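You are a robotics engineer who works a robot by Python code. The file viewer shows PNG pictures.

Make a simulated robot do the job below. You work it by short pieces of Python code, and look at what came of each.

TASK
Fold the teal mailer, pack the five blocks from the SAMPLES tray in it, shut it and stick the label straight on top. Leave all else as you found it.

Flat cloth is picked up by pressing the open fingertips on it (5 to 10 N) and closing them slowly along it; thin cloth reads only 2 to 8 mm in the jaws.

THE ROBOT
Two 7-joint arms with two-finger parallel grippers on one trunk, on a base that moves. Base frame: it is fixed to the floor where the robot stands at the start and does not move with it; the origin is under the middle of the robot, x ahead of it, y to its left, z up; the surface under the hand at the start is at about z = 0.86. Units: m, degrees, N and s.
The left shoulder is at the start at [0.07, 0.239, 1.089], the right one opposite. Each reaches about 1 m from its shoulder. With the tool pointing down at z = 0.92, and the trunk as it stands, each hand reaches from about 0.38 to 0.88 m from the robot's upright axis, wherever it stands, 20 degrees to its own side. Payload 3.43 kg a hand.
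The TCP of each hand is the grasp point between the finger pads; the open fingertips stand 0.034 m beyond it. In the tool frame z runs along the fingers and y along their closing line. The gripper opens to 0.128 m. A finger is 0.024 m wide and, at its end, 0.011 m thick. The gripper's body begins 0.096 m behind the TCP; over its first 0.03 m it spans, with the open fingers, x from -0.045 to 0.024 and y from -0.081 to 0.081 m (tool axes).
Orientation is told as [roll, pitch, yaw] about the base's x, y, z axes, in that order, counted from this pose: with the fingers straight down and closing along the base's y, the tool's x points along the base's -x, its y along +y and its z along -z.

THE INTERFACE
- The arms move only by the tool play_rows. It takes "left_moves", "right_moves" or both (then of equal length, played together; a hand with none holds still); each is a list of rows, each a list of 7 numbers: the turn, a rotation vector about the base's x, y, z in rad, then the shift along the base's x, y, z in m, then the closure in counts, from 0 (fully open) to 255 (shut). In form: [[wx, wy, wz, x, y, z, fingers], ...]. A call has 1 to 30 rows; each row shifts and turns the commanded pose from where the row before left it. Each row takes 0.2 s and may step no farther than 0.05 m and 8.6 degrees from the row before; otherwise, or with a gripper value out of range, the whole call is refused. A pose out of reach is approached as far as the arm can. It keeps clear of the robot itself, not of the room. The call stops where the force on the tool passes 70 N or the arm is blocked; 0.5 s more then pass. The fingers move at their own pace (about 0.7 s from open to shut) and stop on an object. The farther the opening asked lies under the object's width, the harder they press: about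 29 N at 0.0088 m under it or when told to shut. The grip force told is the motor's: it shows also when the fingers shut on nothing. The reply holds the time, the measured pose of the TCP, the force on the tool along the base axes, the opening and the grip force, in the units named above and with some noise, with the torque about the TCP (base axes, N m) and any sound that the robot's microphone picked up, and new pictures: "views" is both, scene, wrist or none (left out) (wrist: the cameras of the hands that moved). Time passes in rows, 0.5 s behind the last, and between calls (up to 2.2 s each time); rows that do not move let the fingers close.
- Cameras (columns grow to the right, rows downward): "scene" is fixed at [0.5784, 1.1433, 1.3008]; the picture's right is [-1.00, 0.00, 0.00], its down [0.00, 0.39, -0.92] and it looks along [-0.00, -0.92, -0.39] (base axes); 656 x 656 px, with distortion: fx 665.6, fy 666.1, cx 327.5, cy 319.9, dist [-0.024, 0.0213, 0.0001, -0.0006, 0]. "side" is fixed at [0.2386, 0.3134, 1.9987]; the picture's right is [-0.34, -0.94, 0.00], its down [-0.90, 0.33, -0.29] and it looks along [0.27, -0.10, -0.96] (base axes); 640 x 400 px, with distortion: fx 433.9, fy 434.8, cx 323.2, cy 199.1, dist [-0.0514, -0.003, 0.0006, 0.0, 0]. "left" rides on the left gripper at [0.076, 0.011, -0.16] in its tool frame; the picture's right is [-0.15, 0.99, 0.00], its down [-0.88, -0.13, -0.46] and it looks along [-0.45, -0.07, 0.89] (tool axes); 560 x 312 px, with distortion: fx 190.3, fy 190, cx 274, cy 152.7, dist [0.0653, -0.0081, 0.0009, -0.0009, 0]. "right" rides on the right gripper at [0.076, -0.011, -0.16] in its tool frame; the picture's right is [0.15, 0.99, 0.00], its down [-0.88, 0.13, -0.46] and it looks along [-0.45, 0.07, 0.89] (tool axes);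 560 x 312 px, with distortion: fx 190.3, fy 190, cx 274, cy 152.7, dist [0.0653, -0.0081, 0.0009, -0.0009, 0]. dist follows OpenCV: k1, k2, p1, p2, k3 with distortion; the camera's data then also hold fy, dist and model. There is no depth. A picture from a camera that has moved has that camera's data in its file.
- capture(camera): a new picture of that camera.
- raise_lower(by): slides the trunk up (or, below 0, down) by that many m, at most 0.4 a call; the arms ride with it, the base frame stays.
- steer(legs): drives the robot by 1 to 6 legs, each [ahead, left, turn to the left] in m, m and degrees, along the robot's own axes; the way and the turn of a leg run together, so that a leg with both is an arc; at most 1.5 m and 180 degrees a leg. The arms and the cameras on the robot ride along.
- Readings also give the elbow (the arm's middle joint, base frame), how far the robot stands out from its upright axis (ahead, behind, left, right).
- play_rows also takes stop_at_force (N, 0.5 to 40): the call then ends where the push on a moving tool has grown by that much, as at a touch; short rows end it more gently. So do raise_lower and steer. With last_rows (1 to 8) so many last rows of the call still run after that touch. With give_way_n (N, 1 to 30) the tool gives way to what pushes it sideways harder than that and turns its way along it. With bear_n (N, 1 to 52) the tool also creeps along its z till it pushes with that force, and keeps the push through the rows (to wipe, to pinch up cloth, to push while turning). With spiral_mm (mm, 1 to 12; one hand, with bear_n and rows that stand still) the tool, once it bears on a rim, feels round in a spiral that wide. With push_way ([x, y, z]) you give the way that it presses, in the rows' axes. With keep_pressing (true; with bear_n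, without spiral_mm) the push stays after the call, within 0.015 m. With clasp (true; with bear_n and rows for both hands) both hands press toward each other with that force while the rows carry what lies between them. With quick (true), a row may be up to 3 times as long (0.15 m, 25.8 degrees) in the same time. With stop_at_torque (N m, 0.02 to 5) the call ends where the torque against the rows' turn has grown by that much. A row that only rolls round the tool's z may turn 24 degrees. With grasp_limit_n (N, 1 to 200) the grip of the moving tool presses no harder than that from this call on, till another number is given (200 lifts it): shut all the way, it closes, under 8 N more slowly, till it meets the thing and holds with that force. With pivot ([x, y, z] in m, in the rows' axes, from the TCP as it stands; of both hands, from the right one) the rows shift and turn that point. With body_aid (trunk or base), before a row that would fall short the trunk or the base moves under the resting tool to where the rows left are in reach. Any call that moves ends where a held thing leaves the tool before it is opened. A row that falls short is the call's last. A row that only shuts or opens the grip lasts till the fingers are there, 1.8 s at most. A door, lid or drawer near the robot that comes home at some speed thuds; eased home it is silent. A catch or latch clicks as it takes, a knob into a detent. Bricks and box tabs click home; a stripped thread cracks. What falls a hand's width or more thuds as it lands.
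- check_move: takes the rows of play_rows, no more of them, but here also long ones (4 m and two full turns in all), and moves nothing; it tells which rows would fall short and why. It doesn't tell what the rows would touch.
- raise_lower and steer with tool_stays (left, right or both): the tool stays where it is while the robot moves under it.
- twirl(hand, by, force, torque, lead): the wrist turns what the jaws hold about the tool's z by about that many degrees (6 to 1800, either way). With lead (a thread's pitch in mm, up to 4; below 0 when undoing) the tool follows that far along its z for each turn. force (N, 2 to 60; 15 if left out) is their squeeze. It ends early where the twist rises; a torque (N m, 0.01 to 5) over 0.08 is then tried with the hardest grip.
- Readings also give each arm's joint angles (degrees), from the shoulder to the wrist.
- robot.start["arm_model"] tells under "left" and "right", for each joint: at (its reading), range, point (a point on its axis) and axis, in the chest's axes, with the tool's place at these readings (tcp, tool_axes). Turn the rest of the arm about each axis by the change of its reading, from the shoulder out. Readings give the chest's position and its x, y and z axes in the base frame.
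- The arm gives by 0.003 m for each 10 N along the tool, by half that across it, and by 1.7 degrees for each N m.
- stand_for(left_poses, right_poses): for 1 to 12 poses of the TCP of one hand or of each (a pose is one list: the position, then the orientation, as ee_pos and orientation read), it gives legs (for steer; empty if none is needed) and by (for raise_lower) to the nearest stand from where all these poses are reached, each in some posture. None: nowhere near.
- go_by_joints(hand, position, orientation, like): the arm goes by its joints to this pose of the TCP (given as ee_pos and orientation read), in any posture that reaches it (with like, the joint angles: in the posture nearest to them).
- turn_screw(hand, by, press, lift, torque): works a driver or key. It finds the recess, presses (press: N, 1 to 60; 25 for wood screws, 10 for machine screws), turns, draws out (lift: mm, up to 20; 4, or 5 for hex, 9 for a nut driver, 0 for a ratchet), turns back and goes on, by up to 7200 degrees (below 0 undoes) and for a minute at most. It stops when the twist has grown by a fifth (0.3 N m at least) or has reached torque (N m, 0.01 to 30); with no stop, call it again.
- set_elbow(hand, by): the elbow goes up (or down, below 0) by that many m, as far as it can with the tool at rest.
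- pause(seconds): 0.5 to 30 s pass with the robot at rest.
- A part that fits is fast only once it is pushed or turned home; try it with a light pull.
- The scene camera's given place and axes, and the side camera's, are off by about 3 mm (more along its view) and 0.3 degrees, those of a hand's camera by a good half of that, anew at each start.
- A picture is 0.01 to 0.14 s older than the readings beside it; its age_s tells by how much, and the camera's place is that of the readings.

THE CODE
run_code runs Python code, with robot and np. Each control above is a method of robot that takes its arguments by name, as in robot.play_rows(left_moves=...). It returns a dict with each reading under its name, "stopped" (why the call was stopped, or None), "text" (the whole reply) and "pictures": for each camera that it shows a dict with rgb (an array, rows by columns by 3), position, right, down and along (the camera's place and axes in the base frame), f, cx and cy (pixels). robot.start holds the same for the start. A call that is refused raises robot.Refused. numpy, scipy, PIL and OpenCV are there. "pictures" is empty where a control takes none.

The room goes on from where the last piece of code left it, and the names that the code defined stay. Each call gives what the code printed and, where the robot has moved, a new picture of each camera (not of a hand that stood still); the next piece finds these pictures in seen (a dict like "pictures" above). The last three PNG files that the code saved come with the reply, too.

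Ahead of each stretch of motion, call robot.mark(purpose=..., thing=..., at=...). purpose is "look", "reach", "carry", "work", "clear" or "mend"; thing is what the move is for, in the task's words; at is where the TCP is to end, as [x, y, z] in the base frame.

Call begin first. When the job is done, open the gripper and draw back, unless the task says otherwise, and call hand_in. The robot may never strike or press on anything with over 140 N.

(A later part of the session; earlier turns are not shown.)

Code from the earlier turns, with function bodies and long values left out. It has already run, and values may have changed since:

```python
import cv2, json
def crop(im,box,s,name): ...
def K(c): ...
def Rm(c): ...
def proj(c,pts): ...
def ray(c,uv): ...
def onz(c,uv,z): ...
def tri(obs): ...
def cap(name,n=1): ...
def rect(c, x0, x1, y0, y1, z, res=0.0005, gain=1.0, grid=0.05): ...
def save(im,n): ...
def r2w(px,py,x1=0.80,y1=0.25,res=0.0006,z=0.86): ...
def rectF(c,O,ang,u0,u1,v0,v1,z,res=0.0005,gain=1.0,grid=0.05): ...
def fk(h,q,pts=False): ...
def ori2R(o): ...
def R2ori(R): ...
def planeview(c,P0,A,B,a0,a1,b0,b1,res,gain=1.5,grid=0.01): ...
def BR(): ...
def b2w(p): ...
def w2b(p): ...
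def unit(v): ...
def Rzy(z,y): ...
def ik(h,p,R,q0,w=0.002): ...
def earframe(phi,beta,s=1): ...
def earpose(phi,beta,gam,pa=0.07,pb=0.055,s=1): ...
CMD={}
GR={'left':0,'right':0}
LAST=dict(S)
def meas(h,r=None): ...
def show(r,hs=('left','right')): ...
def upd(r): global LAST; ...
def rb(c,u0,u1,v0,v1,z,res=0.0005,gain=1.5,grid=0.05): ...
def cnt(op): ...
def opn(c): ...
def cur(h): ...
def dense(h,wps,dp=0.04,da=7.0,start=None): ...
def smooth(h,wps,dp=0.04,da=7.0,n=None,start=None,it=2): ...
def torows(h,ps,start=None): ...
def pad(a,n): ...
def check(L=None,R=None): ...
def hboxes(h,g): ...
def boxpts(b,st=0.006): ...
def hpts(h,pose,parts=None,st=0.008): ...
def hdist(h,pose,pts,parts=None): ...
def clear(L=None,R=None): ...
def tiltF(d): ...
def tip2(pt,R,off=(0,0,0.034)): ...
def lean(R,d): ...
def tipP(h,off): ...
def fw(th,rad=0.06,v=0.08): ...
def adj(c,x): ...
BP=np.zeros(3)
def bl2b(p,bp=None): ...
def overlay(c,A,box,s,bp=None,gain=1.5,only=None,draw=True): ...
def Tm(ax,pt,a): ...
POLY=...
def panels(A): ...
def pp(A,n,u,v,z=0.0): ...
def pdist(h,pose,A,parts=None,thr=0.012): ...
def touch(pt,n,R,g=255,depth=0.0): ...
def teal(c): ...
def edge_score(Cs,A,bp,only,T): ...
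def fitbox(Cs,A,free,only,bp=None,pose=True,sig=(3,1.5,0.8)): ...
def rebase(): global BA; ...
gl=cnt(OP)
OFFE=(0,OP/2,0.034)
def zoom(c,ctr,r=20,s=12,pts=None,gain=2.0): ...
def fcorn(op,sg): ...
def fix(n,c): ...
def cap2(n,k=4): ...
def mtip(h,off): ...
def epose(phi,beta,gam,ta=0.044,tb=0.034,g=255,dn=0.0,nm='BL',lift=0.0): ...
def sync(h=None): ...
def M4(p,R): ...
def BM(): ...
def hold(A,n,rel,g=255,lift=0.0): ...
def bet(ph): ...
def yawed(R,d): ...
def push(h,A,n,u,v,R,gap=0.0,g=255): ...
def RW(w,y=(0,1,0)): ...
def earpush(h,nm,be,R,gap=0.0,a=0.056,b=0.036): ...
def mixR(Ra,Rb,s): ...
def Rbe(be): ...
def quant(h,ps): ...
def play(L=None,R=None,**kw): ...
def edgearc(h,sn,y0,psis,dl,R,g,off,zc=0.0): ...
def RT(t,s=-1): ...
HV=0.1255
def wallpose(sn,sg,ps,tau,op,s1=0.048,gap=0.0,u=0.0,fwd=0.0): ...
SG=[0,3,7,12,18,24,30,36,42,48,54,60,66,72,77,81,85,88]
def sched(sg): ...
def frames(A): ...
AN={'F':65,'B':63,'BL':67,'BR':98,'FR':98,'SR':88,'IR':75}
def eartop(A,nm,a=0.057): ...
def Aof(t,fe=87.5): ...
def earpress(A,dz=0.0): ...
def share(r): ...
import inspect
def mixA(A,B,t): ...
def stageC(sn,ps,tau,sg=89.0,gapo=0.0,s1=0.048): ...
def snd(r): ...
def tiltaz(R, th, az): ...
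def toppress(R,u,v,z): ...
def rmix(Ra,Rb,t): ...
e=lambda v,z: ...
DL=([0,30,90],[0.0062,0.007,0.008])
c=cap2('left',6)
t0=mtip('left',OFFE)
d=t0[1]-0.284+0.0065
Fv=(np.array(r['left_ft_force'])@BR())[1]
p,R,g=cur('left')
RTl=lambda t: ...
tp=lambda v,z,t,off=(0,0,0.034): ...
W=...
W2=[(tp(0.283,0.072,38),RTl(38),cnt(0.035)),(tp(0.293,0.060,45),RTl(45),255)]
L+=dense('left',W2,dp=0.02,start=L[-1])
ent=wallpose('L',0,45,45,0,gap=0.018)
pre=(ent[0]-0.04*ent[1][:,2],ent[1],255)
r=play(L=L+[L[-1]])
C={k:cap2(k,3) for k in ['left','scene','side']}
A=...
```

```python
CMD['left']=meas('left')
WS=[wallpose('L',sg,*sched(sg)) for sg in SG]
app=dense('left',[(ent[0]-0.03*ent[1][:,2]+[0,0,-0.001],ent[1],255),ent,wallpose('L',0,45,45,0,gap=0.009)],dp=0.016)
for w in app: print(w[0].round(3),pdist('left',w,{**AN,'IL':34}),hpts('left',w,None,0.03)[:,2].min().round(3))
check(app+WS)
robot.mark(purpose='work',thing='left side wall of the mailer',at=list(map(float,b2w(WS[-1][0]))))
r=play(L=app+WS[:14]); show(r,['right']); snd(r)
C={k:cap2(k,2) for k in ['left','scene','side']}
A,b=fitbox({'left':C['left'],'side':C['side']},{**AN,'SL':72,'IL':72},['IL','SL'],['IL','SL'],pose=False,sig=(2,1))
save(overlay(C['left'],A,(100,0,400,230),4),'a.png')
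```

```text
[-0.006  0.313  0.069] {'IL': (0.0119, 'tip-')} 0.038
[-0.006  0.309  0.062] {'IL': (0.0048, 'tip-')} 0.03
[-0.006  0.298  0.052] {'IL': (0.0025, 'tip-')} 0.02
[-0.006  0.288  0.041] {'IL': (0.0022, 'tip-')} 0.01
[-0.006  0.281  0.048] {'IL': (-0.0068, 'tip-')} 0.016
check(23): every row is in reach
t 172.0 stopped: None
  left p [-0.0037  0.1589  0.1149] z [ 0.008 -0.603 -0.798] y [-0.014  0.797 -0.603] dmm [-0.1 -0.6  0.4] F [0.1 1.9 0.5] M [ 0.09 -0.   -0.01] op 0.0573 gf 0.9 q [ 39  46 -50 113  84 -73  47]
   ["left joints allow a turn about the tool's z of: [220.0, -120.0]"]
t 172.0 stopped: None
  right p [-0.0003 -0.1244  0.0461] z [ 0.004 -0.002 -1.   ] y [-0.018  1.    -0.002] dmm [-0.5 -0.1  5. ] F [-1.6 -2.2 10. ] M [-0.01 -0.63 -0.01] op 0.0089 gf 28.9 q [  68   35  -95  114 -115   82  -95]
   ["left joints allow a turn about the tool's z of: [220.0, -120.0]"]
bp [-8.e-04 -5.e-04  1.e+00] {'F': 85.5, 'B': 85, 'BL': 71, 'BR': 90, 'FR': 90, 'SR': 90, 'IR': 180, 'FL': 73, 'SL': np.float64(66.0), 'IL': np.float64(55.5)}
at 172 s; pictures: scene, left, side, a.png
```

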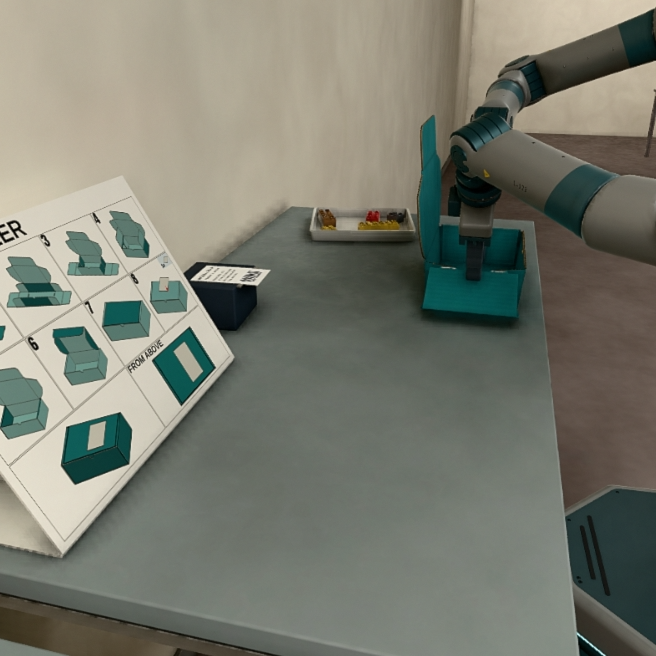

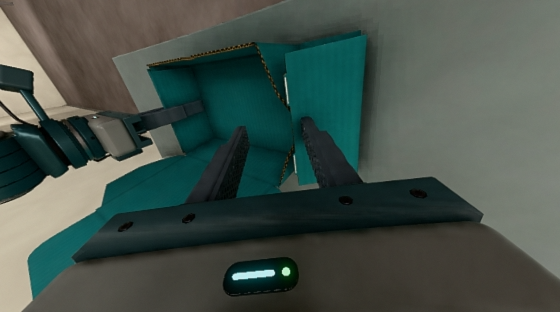

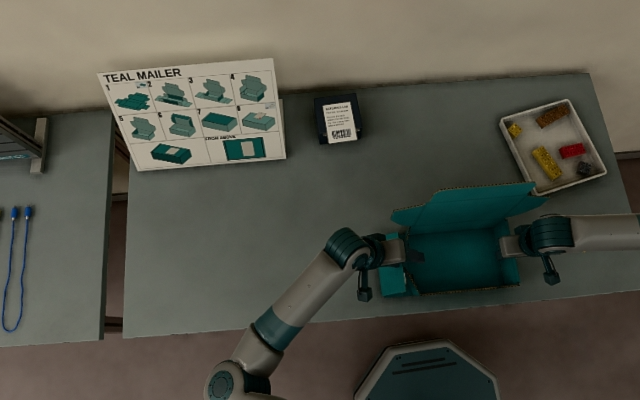

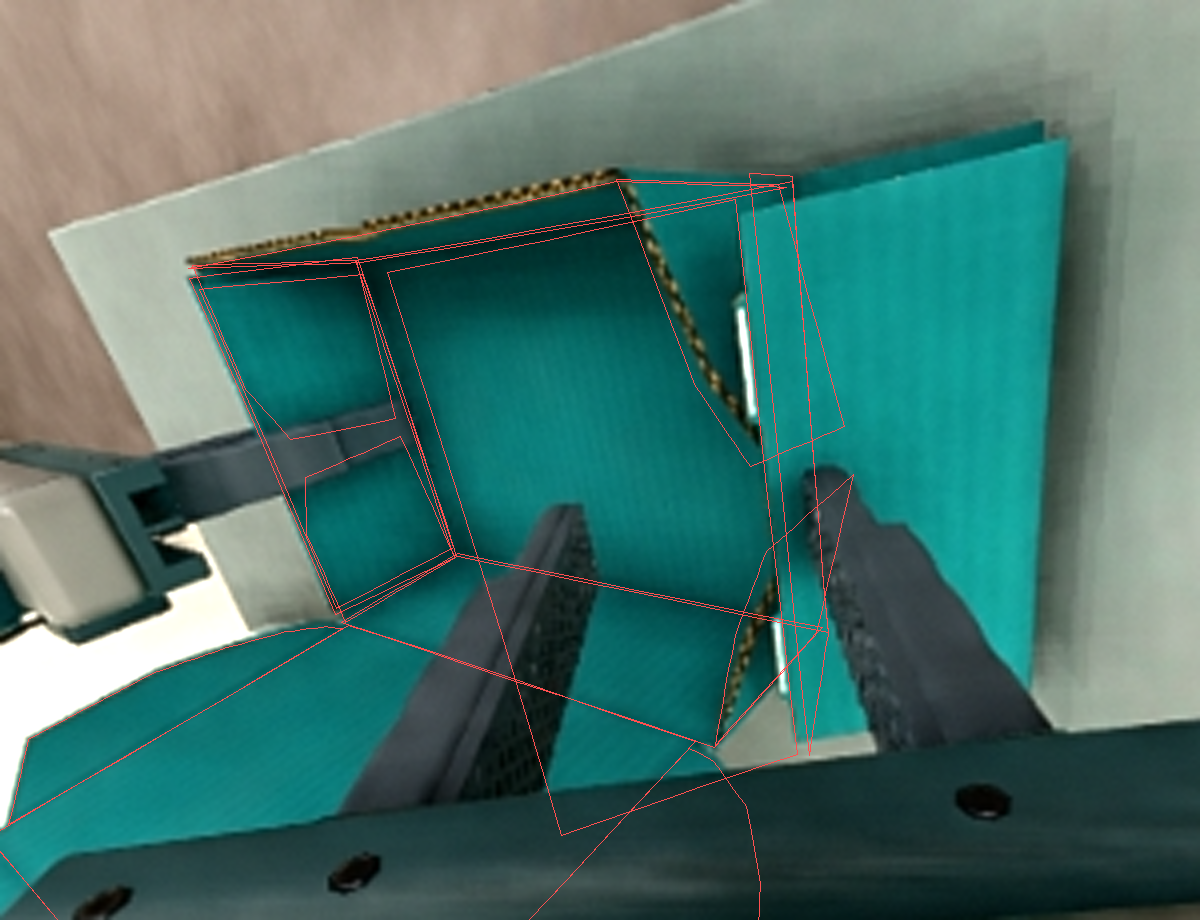

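```python
C={k:cap2(k,8) for k in ['left','scene','side','right']}
for s0,i0 in ((12,105),(22,100)):
    A,b=fitbox({'left':C['left'],'scene':C['scene']},{**AN,'SL':s0,'IL':i0},['IL','SL'],['IL','SL'],pose=False,sig=(2,1))
A,b=fitbox({k:C[k] for k in ['left','right']},A,['FL','BL','F','B'],['FL','BL','F','B','lid','WL'],pose=False,sig=(2,1))
save(overlay(C['left'],A,(230,10,390,210),5),'a.png')
save(np.hstack([overlay(C['right'],A,(430,50,560,260),5,gain=3),overlay(C['right'],A,(430,50,560,260),5,gain=3,draw=False)]),'b.png')
save(np.hstack([overlay(C['scene'],A,(410,240,535,335),5,gain=2.5),overlay(C['scene'],A,(410,240,535,335),5,gain=2.5,draw=False)]),'c.png')
print(POLY['FL'])
```

```text
bp [-8.e-04 -5.e-04  1.e+00] {'F': 85.5, 'B': 85, 'BL': 71, 'BR': 90, 'FR': 90, 'SR': 90, 'IR': 180, 'FL': 73, 'SL': np.float64(3.5), 'IL': np.float64(105.1)}
bp [-8.e-04 -5.e-04  1.e+00] {'F': 85.5, 'B': 85, 'BL': 71, 'BR': 90, 'FR': 90, 'SR': 90, 'IR': 180, 'FL': 73, 'SL': np.float64(28.1), 'IL': np.float64(100.0)}
bp [-8.e-04 -5.e-04  1.e+00] {'F': np.float64(85.8), 'B': np.float64(78.7), 'BL': np.float64(70.8), 'BR': 90, 'FR': 90, 'SR': 90, 'IR': 180, 'FL': np.float64(69.1), 'SL': np.float64(28.1), 'IL': np.float64(100.0)}
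[(np.float64(-0.082), 0.122), (np.float64(-0.0835), 0.197), (np.float64(-0.139), 0.197), (np.float64(-0.151), 0.172), (np.float64(-0.1545), 0.122)]
at 172 s; pictures: a.png, b.png, c.png
```

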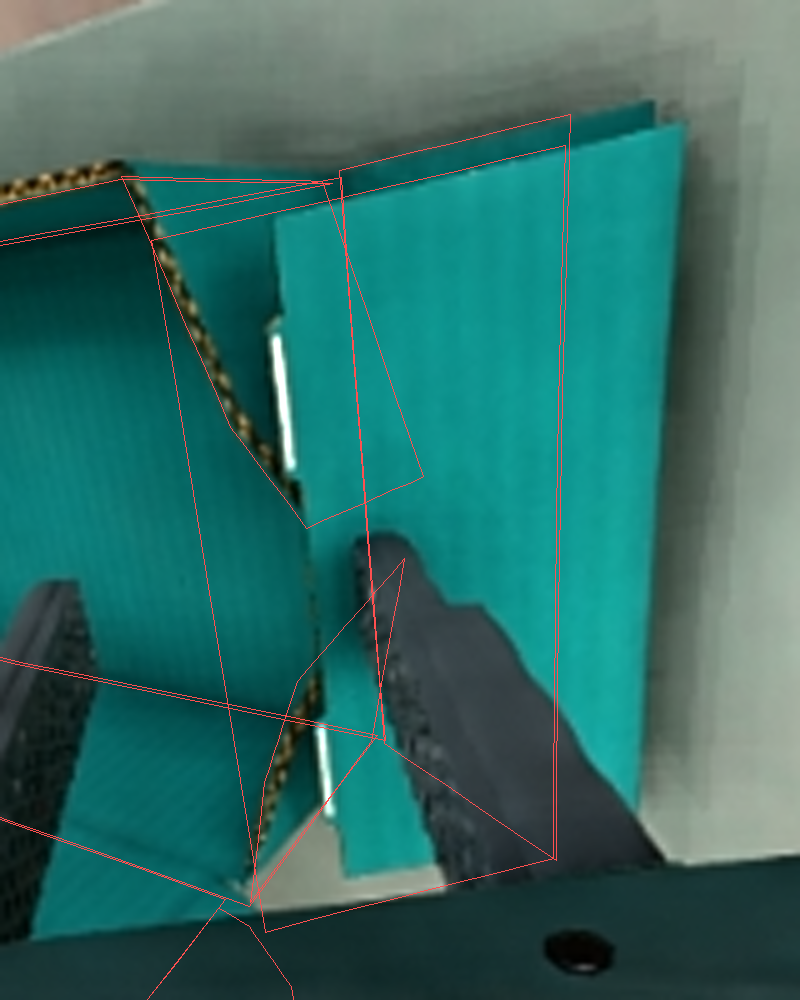

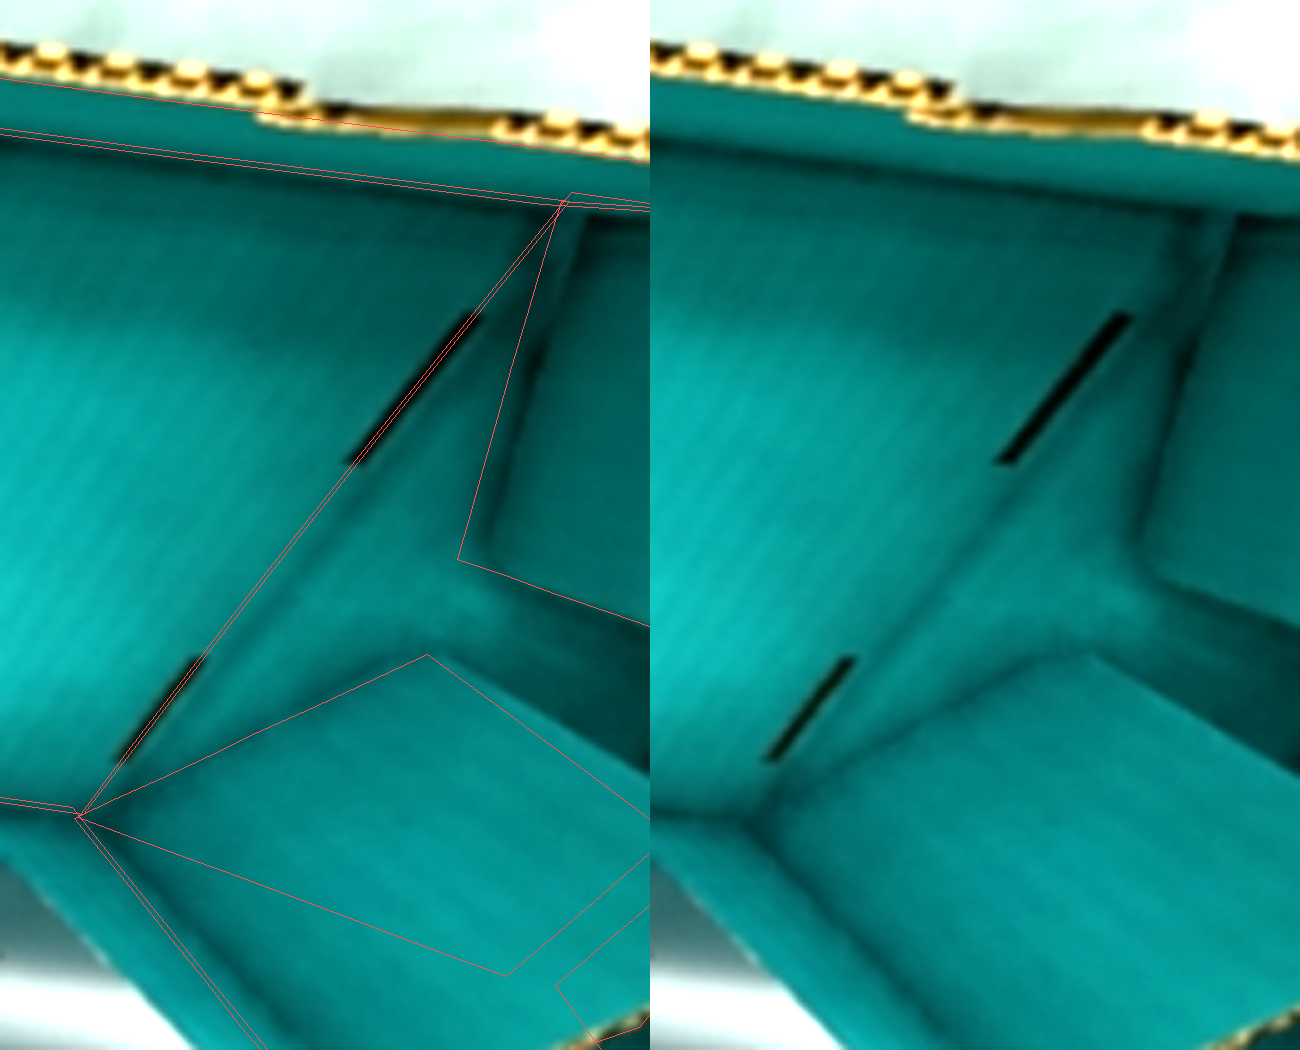

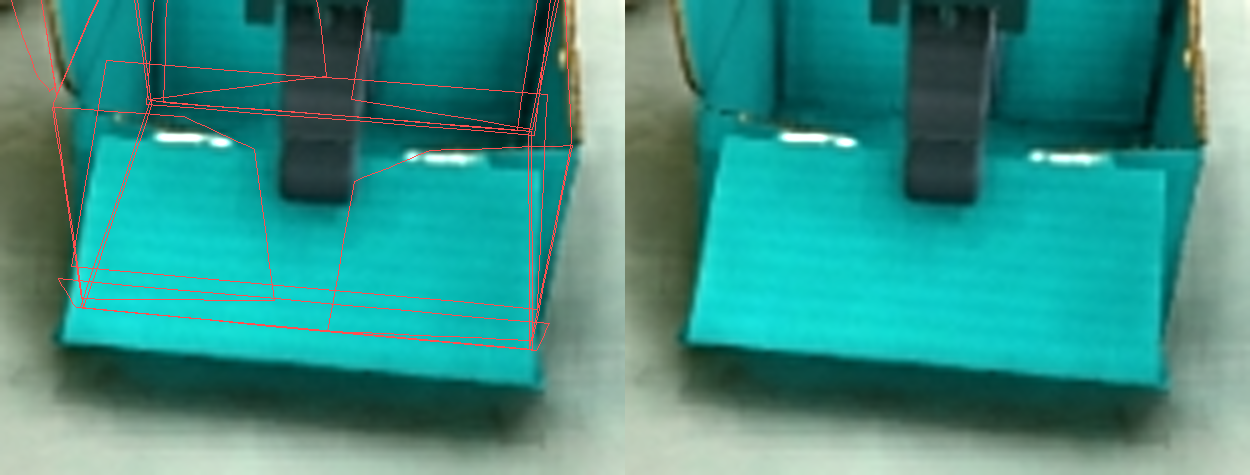

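```python
def trib(a,b):
    X=tri([(C['left'],a),(C['scene'],b)]) if 0 else None
    o1,d1=np.array(C['left']['position']),ray(C['left'],np.array(a,float)); o2,d2=np.array(C['scene']['position']),ray(C['scene'],np.array(b,float))
    d1=np.ravel(d1);d2=np.ravel(d2)
    t=np.linalg.lstsq(np.stack([d1,-d2],1),o2-o1,rcond=None)[0]; return w2b(o1+t[0]*d1).round(4),w2b(o2+t[1]*d2).round(4)
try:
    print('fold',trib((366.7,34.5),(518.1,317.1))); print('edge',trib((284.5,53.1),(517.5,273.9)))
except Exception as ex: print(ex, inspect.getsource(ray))
for be in (68,72,76,80,84,88):
    A={**AN,'F':85.5,'FL':be}
    q=[pp(A,'FL',-(0.079+b),0.122+a,0.0)[0] for a,b in ((0.03,0.0036),(0.07,0.0045))]
    print(be,[x.round(4) for x in q],[round(np.degrees(np.arctan2(x[2]-0.003,x[1]-0.125+0.001)),1) for x in q])
```

```text
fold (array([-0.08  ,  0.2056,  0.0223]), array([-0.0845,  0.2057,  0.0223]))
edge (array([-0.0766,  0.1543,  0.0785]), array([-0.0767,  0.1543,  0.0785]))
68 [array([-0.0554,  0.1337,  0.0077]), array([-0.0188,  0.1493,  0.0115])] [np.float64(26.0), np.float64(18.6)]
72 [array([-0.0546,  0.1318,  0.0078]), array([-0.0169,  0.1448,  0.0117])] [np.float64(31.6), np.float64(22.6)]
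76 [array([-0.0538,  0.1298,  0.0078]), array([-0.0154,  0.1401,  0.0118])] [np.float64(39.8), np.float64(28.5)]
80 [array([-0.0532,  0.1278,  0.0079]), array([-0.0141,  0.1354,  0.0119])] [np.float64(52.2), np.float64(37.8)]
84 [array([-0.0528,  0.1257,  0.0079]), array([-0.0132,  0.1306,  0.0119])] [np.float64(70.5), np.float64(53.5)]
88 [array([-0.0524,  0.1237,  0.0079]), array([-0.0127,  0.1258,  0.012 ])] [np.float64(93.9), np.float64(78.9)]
at 172 s; pictures: none, as the robot has not moved
```

```python
def wedge(sg,tot,tau,op=None,gapo=0.0,s1=0.050,info=False):
    a=np.radians(sg+2); Q=np.array([HV+0.082*np.cos(a),0.0015+0.082*np.sin(a)])
    t=np.radians(tot); d=np.array([np.cos(t),np.sin(t)]); no=np.array([np.sin(t),-np.cos(t)])
    T=np.radians(tau); zt=np.array([-np.sin(T),-np.cos(T)]); yo=np.array([np.cos(T),-np.sin(T)])
    if tot<=180-tau: Pi=Q+d*s1+no*0.0015+yo*0.010
    else: Pi=Q+d*(s1-0.010)+no*0.0015
    depth=(Pi-Q)@zt
    s_=np.radians(sg); nw=np.array([np.sin(s_),-np.cos(s_)]); W0=np.array([HV,0.0015])+nw*0.0015
    o1=(Q-Pi)@yo+0.0025
    o2=((W0-Pi)@nw)/(yo@nw) if (depth>0 and sg+tau>90) else -1
    if op is None: op=max(o1,o2)+gapo
    tip=Pi+yo*op/2; R=RTl(tau); pose=(bl2b([0,tip[0],tip[1]])-0.034*R[:,2],R,cnt(op))
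    if info: print((sg,tot,tau),'edge',(Q+d*0.076).round(4),'op',round(op,4),'o1',round(o1,4),'o2',round(o2,4),'depth',round(depth,4),'low',round((Pi+yo*(op+0.011))[1],4),'tcp',pose[0].round(3))
    return pose
PA=[wedge(3,63,45,0,info=1),wedge(8,73,45,0,info=1),wedge(11,85,45,0.008,info=1),wedge(12,97,45,0.02,info=1),wedge(12.5,109,45,0.034,info=1),wedge(12.5,120,45,0.047,info=1),wedge(12.5,130,45,0.047,info=1),wedge(13,138,45,0.047,info=1),wedge(15,144,45,0.047,info=1)]
PB=[wedge(*x,info=1) for x in [(19,149,45),(23,152,45),(27,154,45),(31,155,45),(36,155,45),(42,156,44),(49,158,43),(57,161,41),(65,164,39),(73,167,37),(81,171,35),(87,175,34)]]
CMD['left']=meas('left')
W=[(tp(0.20,0.068,39,(0,0.0285,0.034)),RTl(39),GR['left']),(tp(0.24,0.062,42,(0,0.0285,0.034)),RTl(42),GR['left']),(tp(0.275,0.064,45,(0,0.0285,0.034)),RTl(45),GR['left']),(tp(0.272,0.066,45),RTl(45),255,3),(tp(0.256,0.048,45),RTl(45),255)]
L0=dense('left',W,dp=0.02)
for w in L0: print(w[0].round(3),round(w[2]),pdist('left',w,{**AN,'SL':3,'IL':60}))
check(L0+PA+PB[:8])
```

```text
(3, 63, 45) edge [0.2417 0.0764] op 0 o1 0.0065 o2 -1 depth -0.048 low 0.0377 tcp [-0.005  0.262  0.069]
(8, 73, 45) edge [0.2285 0.0884] op 0 o1 0.0146 o2 -1 depth -0.0449 low 0.0483 tcp [-0.005  0.253  0.08 ]
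(11, 85, 45) edge [0.212  0.0957] op 0.008 o1 0.0235 o2 -1 depth -0.0393 low 0.0491 tcp [-0.005  0.245  0.084]
(12, 97, 45) edge [0.1958 0.0968] op 0.02 o1 0.031 o2 -1 depth -0.032 low 0.0422 tcp [-0.005  0.238  0.081]
(12.5, 109, 45) edge [0.1801 0.0939] op 0.034 o1 0.0368 o2 -1 depth -0.0233 low 0.0309 tcp [-0.005  0.233  0.075]
(12.5, 120, 45) edge [0.1669 0.0878] op 0.047 o1 0.0404 o2 -1 depth -0.0144 low 0.018 tcp [-0.005  0.228  0.066]
(12.5, 130, 45) edge [0.156  0.0803] op 0.047 o1 0.0422 o2 -1 depth -0.0059 low 0.0132 tcp [-0.005  0.221  0.062]
(13, 138, 45) edge [0.1482 0.0736] op 0.047 o1 0.0425 o2 -1 depth 0.0006 low 0.0096 tcp [-0.005  0.216  0.058]
(15, 144, 45) edge [0.1424 0.0701] op 0.047 o1 0.0422 o2 -1 depth 0.0048 low 0.0092 tcp [-0.005  0.213  0.058]
(19, 149, 45) edge [0.1369 0.07  ] op 0.0417 o1 0.0417 o2 -1 depth 0.0082 low 0.0155 tcp [-0.004  0.207  0.062]
(23, 152, 45) edge [0.1327 0.0718] op 0.0412 o1 0.0412 o2 -1 depth 0.0103 low 0.0194 tcp [-0.004  0.203  0.066]
(27, 154, 45) edge [0.1289 0.0746] op 0.0408 o1 0.0408 o2 -1 depth 0.0116 low 0.0235 tcp [-0.004  0.2    0.07 ]
(31, 155, 45) edge [0.1254 0.0783] op 0.0406 o1 0.0406 o2 -1 depth 0.0123 low 0.0279 tcp [-0.004  0.197  0.074]
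(36, 155, 45) edge [0.1212 0.0841] op 0.0406 o1 0.0406 o2 -1 depth 0.0123 low 0.0338 tcp [-0.004  0.192  0.08 ]
(42, 156, 44) edge [0.1151 0.0894] op 0.0406 o1 0.0406 o2 -1 depth 0.0123 low 0.0403 tcp [-0.004  0.186  0.086]
(49, 158, 43) edge [0.1066 0.0937] op 0.0427 o1 0.0404 o2 0.0427 depth 0.0129 low 0.045 tcp [-0.004  0.179  0.092]
(57, 161, 41) edge [0.0959 0.0965] op 0.044 o1 0.0401 o2 0.044 depth 0.0136 low 0.0502 tcp [-0.004  0.169  0.097]
(65, 164, 39) edge [0.0845 0.0979] op 0.0455 o1 0.0399 o2 0.0455 depth 0.0142 low 0.0539 tcp [-0.004  0.158  0.102]
(73, 167, 37) edge [0.0727 0.0978] op 0.0472 o1 0.0397 o2 0.0472 depth 0.0149 low 0.0561 tcp [-0.003  0.147  0.104]
(81, 171, 35) edge [0.0604 0.0948] op 0.0494 o1 0.0391 o2 0.0494 depth 0.0162 low 0.056 tcp [-0.003  0.135  0.104]
(87, 175, 34) edge [0.0512 0.0901] op 0.0517 o1 0.0382 o2 0.0517 depth 0.0181 low 0.0534 tcp [-0.003  0.127  0.102]
[-0.004  0.179  0.114] 141 {}
[-0.004  0.199  0.112] 141 {}
[-0.005  0.213  0.11 ] 141 {'IL': (0.0034, 'tip+')}
[-0.005  0.227  0.108] 141 {'IL': (-0.0067, 'tip+')}
[-0.005  0.241  0.106] 141 {'IL': (0.0027, 'tip+')}
[-0.005  0.26   0.107] 141 {}
[-0.006  0.278  0.108] 141 {}
[-0.006  0.284  0.102] 179 {}
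[-0.006  0.29   0.096] 217 {}
[-0.006  0.295  0.09 ] 255 {}
[-0.006  0.287  0.081] 255 {}
[-0.006  0.279  0.072] 255 {}
check(29): every row is in reach
at 172 s; pictures: scene, side
```

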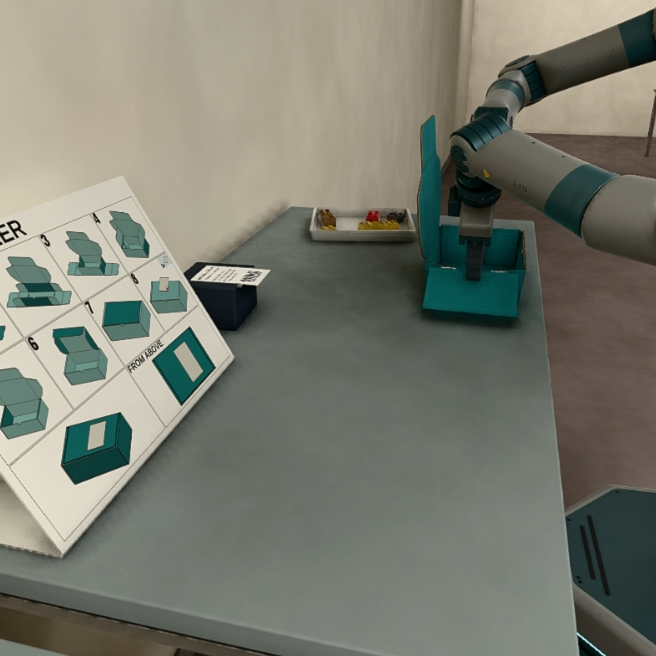

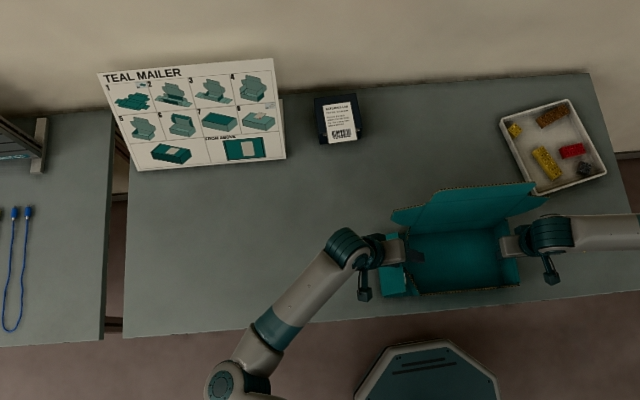

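```python
robot.mark(purpose='mend',thing='left side wall of the mailer',at=list(map(float,b2w(PA[0][0]))))
r=play(L=L0+[PA[0]],quiet=True); show(r,['left'])
robot.mark(purpose='work',thing='left side wall and ears of the mailer',at=list(map(float,b2w(PA[7][0]))))
r=play(L=PA[1:8]+[PA[7]]); show(r,['right'])
C={k:cap2(k,4) for k in ['left','scene','side','right']}
def drawwedge(c,sg,tot,box,s,gain=1.6):
    im=overlay(c,AN,box,s,gain=gain,draw=False)
    a=np.radians(sg+2); Q=np.array([HV+0.082*np.cos(a),0.0015+0.082*np.sin(a)]); t=np.radians(tot); E=Q+0.076*np.array([np.cos(t),np.sin(t)])
    P=np.array([[-0.076,*Q],[0.076,*Q],[0.073,*E],[-0.073,*E]]); uv=(proj(c,b2w(bl2b(P)))-box[:2]+0.5)*s-0.5
    cv2.polylines(im,[np.round(uv).astype(np.int32)],True,(255,80,80),1); return im
save(drawwedge(C['left'],13,138,np.array((120,0,400,220)),4),'a.png')
save(np.hstack([drawwedge(C['scene'],13,138,np.array((410,230,535,335)),5,2.5),drawwedge(C['right'],13,138,np.array((440,75,560,250)),3,3)]),'b.png')
```

```text
t 175.3 stopped: None
  left p [-0.0046  0.2611  0.0682] z [ 0.011 -0.709 -0.705] y [-0.011  0.705 -0.71 ] dmm [ 0.8 -0.7 -1.3] F [0.5 0.  0.2] M [0.01 0.01 0.  ] op 0.0 gf 21.7 q [ 30  54 -43 100 100 -68  20]
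   ["left joints allow a turn about the tool's z of: [190.0, -150.0]"]
t 177.1 stopped: None
  left p [-0.0053  0.2177  0.0569] z [ 0.01  -0.711 -0.703] y [-0.012  0.703 -0.711] dmm [-0.7  1.6 -1.1] F [-0.   1.9  0.7] M [-0.02  0.    0.02] op 0.0471 gf 0.0 q [ 30  50 -45 102  95 -66  25]
   ["left joints allow a turn about the tool's z of: [190.0, -150.0]"]
t 177.1 stopped: None
  right p [-0.0006 -0.1221  0.0461] z [ 0.009 -0.005 -1.   ] y [-0.017  1.    -0.005] dmm [-0.8  2.2  5. ] F [-0.9 -1.7  8.8] M [ 0.05 -0.33  0.08] op 0.0089 gf 28.7 q [  68   35  -95  114 -115   82  -95]
   ["left joints allow a turn about the tool's z of: [190.0, -150.0]"]
at 177 s; pictures: scene, left, side, a.png, b.png
```

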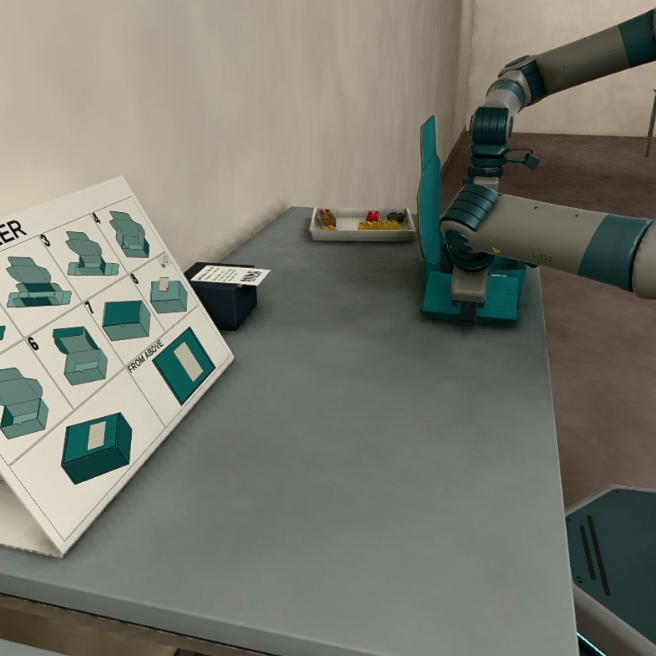

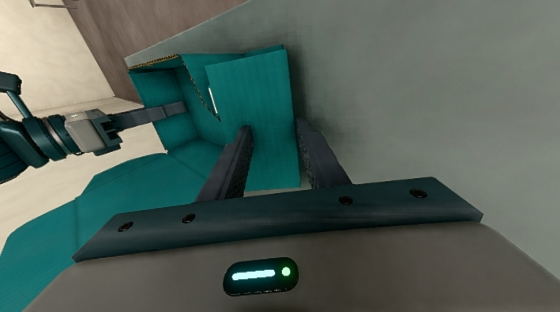

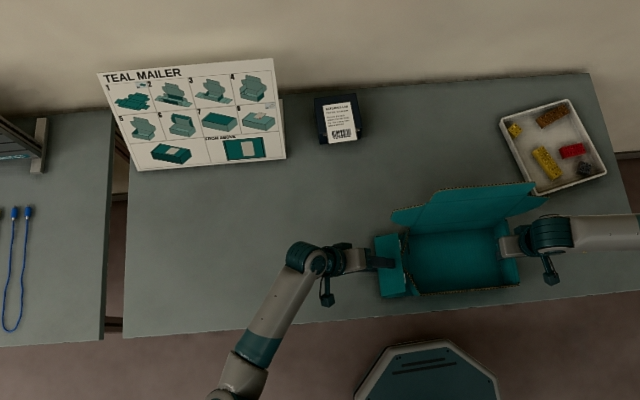

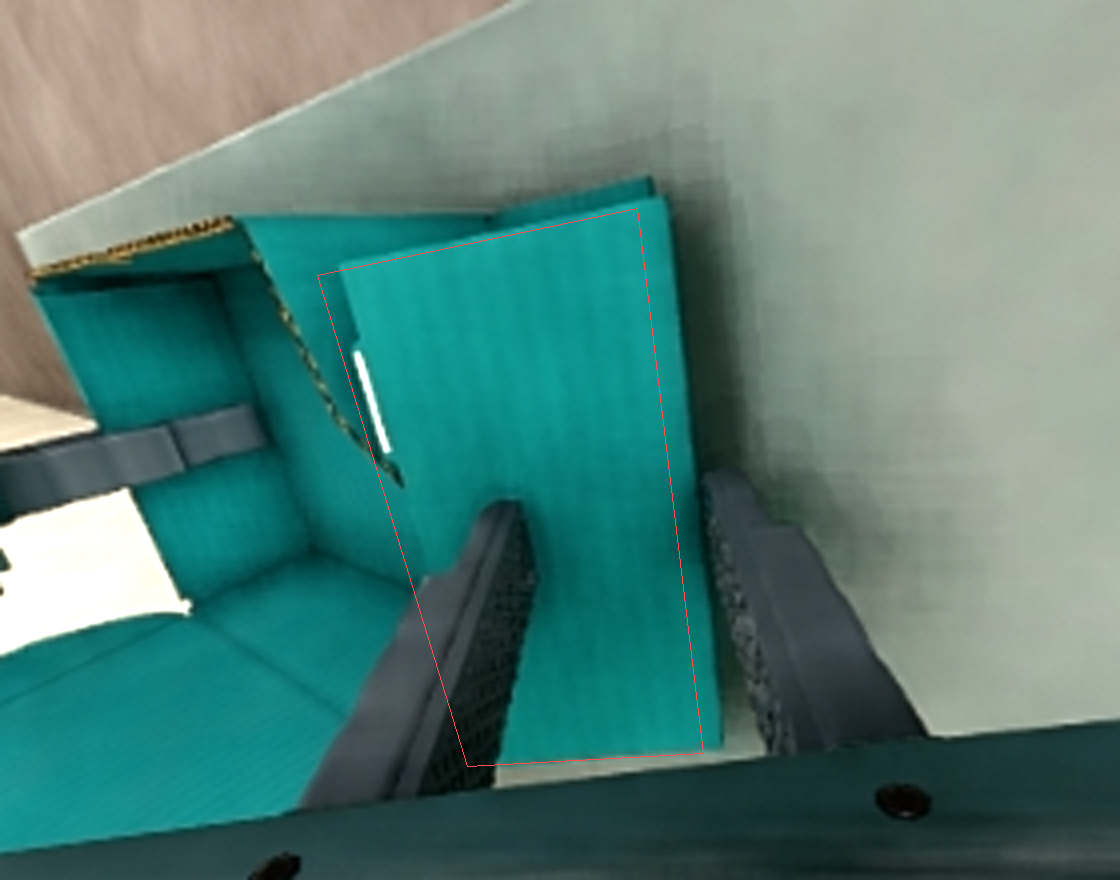

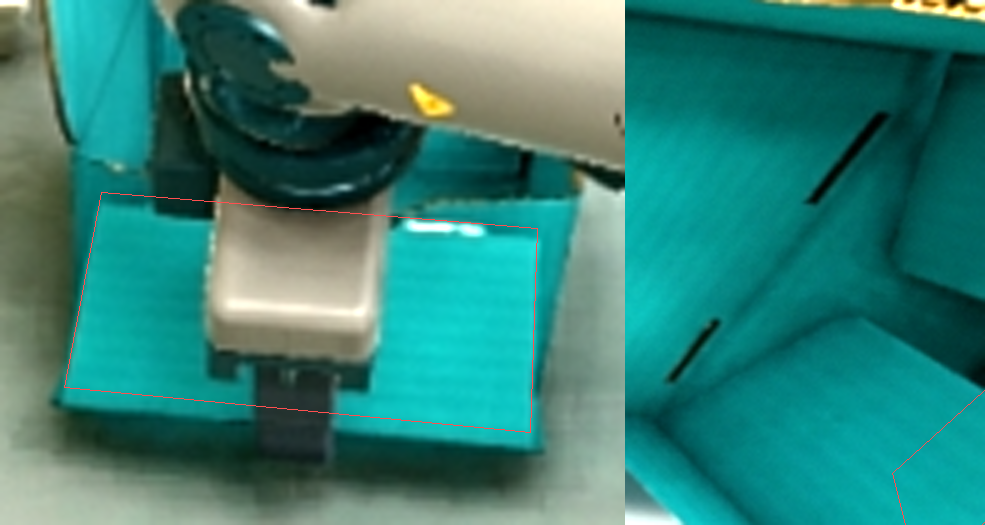

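```python
Qm=trib((285.75,49),(518.1,319.9)); Em=trib((204.75,65.75),(517.1,277.1)); print(Qm,Em)
op=LAST['left_opening']
print('outer pad edge',mtip('left',(0,op/2,0.034)),'outer back',mtip('left',(0,op/2+0.011,0.034)),'inner pad edge',mtip('left',(0,-op/2,0.034)))
```

```text
(array([-0.0816,  0.207 ,  0.0181]), array([-0.085 ,  0.2071,  0.018 ])) (array([-0.0781,  0.162 ,  0.075 ]), array([-0.0765,  0.1619,  0.0754]))
outer pad edge [-0.00521018  0.21013033  0.01624531] outer back [-0.00534596  0.2178665   0.00842653] inner pad edge [-0.00462881  0.17700549  0.04972392]
at 177 s; pictures: none, as the robot has not moved
```

```python
BP[:]=[-0.0008,0.0012,1.0]
CMD['left']=meas('left')
S1=0.0535
PB=[wedge(12,139,45,0.047,s1=S1,info=1),wedge(14,143,45,0.047,s1=S1,info=1),wedge(17,147,45,0.047,s1=S1,info=1),wedge(20,150,45,0.0435,s1=S1,info=1),wedge(23.5,152.5,45,0.0435,s1=S1,info=1),wedge(27,154.5,45,0.0435,s1=S1,info=1)]
robot.mark(purpose='work',thing='left side wall and ears of the mailer',at=list(map(float,b2w(PB[-1][0]))))
r=play(L=PB+[PB[-1]]); show(r,['right'])
C={k:cap2(k,4) for k in ['left','scene','side','right']}
save(drawwedge(C['left'],27,154.5,np.array((120,0,400,220)),4),'a.png')
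save(np.hstack([drawwedge(C['scene'],27,154.5,np.array((410,230,535,335)),5,2.5),drawwedge(C['right'],27,154.5,np.array((440,75,560,250)),3,3)]),'b.png')
```

```text
(12, 139, 45) edge [0.1477 0.0712] op 0.047 o1 0.046 o2 -1 depth 0.0015 low 0.01 tcp [-0.005  0.215  0.058]
(14, 143, 45) edge [0.1436 0.0698] op 0.047 o1 0.0458 o2 -1 depth 0.0046 low 0.0105 tcp [-0.004  0.212  0.059]
(17, 147, 45) edge [0.1393 0.0696] op 0.047 o1 0.0454 o2 -1 depth 0.0076 low 0.0121 tcp [-0.004  0.209  0.061]
(20, 150, 45) edge [0.1357 0.0702] op 0.0435 o1 0.0449 o2 -1 depth 0.0098 low 0.0167 tcp [-0.004  0.205  0.064]
(23.5, 152.5, 45) edge [0.1321 0.0719] op 0.0435 o1 0.0444 o2 -1 depth 0.0117 low 0.0197 tcp [-0.004  0.202  0.067]
(27, 154.5, 45) edge [0.1286 0.074 ] op 0.0435 o1 0.044 o2 -1 depth 0.0131 low 0.0228 tcp [-0.004  0.199  0.07 ]
t 178.9 stopped: None
  left p [-0.0035  0.2047  0.0695] z [ 0.012 -0.686 -0.728] y [-0.015  0.728 -0.686] dmm [ 0.7  5.5 -0.5] F [ 0.6 16.2  0.1] M [ 0.64  0.1  -0.03] op 0.0493 gf 6.3 q [ 32  50 -47 105  92 -66  30]
   ["left joints allow a turn about the tool's z of: [200.0, -140.0]"]
t 178.9 stopped: None
  right p [-0.     -0.1269  0.0441] z [ 0.005 -0.009 -1.   ] y [-0.016  1.    -0.009] dmm [-0.2 -2.7  3. ] F [ -0.  -14.5  10.2] M [ 0.16 -0.78 -0.02] op 0.0089 gf 28.8 q [  68   35  -95  114 -115   82  -96]
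   ["left joints allow a turn about the tool's z of: [200.0, -140.0]"]
at 179 s; pictures: scene, right, left, side, a.png, b.png
```

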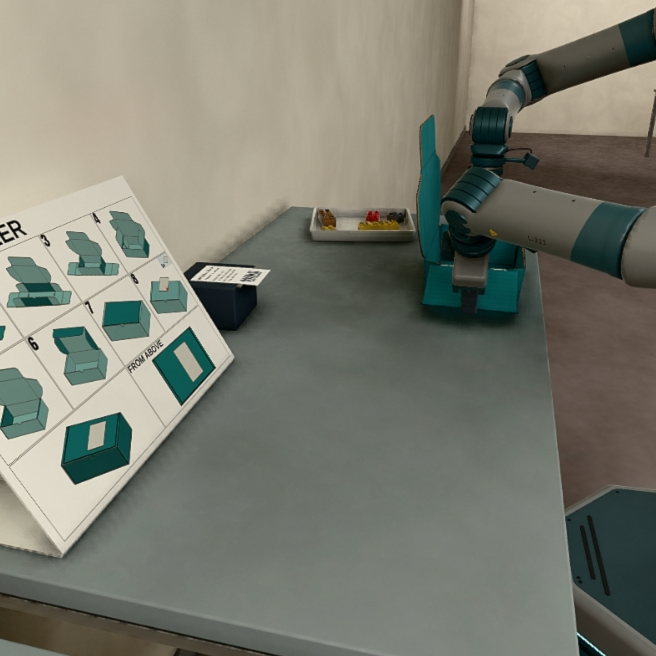

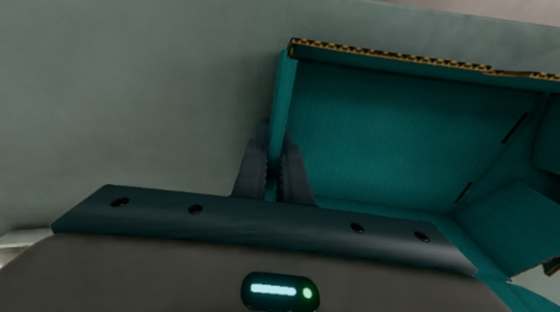

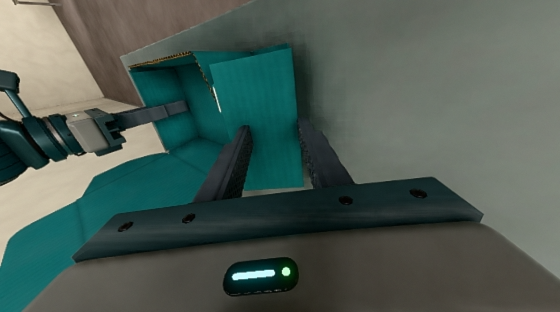

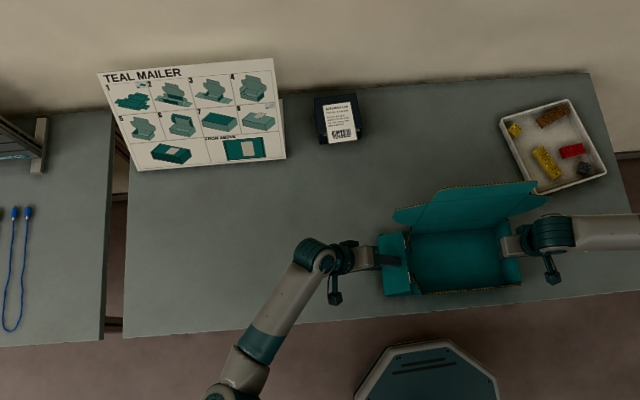

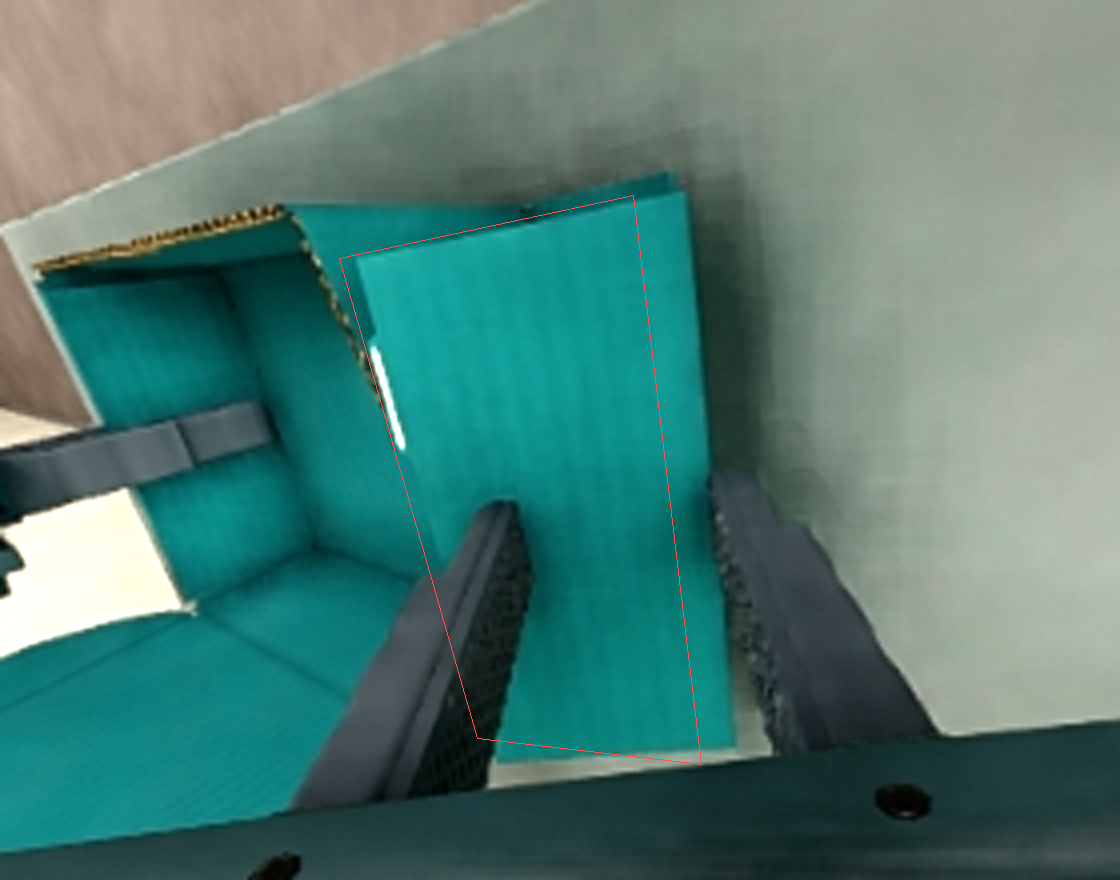

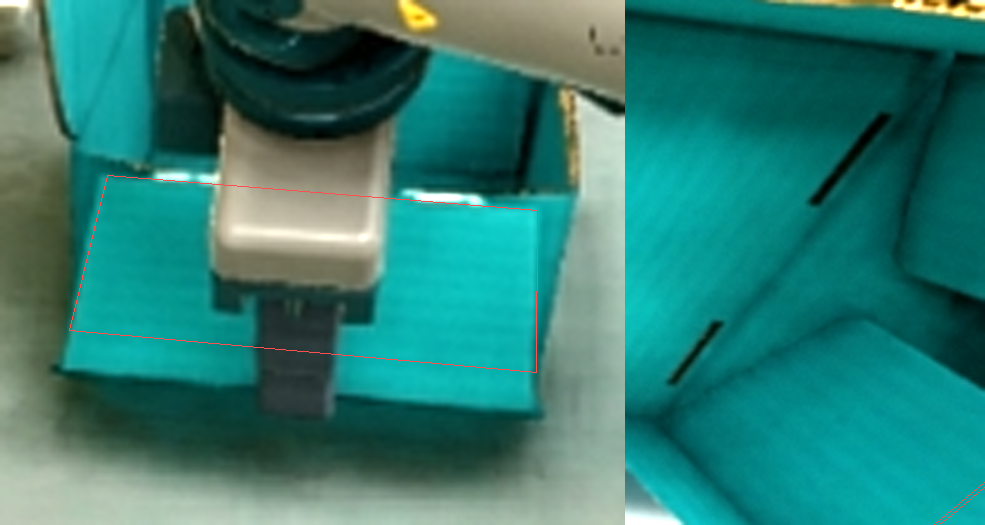

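```python
BP[:]=[-0.0008,-0.0005,1.0]
OPW=0.0435
def foldpose(qa,tau,pre=0.0032,op=OPW,rad=0.0812):
    a=np.radians(qa); R=RTl(tau)
    return (tip2(bl2b([0,HV+(rad-pre)*np.cos(a),0.0015+(rad-pre)*np.sin(a)]),R,(0,op/2,0.034)),R,cnt(op))
p,R,g=cur('left'); print('cmd pad edge now',p+R@np.array([0,OPW/2,0.034]),'measured',mtip('left',(0,LAST['left_opening']/2,0.034)))
L=[foldpose(17,45,0.007),foldpose(14,44,0.0045),foldpose(12.5,41,0.004),foldpose(12.5,36,0.004),foldpose(12.5,31,0.004),foldpose(13,27,0.004)]
check(L)
robot.mark(purpose='mend',thing='left side wall and ears of the mailer',at=list(map(float,b2w(L[-1][0]))))
r=play(L=L+[L[-1]]*2); show(r,['right']); print(mtip('left',(0,LAST['left_opening']/2,0.034)))
C={k:cap2(k,4) for k in ['left','scene','side','right']}
save(drawwedge(C['left'],11,153,np.array((120,0,400,220)),4),'a.png')
save(np.hstack([drawwedge(C['scene'],11,153,np.array((410,230,535,335)),5,2.5),drawwedge(C['right'],11,153,np.array((440,75,560,250)),3,3)]),'b.png')
```

```text
cmd pad edge now [-0.00410481  0.19053243  0.03057635] measured [-0.00349308  0.19933109  0.02785037]
check(6): every row is in reach
t 180.8 stopped: None
  left p [-0.0041  0.1974  0.0598] z [ 0.008 -0.438 -0.899] y [-0.017  0.899 -0.438] dmm [0.1 1.1 0.8] F [-0.7  8.8  3.1] M [ 0.26  0.03 -0.04] op 0.0479 gf 3.2 q [ 39  47 -55 110  75 -76  47]
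   ["left joints allow a turn about the tool's z of: [220.0, -130.0]"]
t 180.8 stopped: None
  right p [ 0.0004 -0.1262  0.0446] z [ 0.    -0.005 -1.   ] y [-0.016  1.    -0.005] dmm [ 0.2 -1.9  3.5] F [  0.9 -11.    9.6] M [ 0.03 -0.15  0.05] op 0.0089 gf 28.9 q [  68   35  -95  113 -114   82  -96]
   ["left joints allow a turn about the tool's z of: [220.0, -130.0]"]
[-0.00426133  0.20398163  0.01874201]
at 181 s; pictures: scene, left, side, a.png, b.png
```

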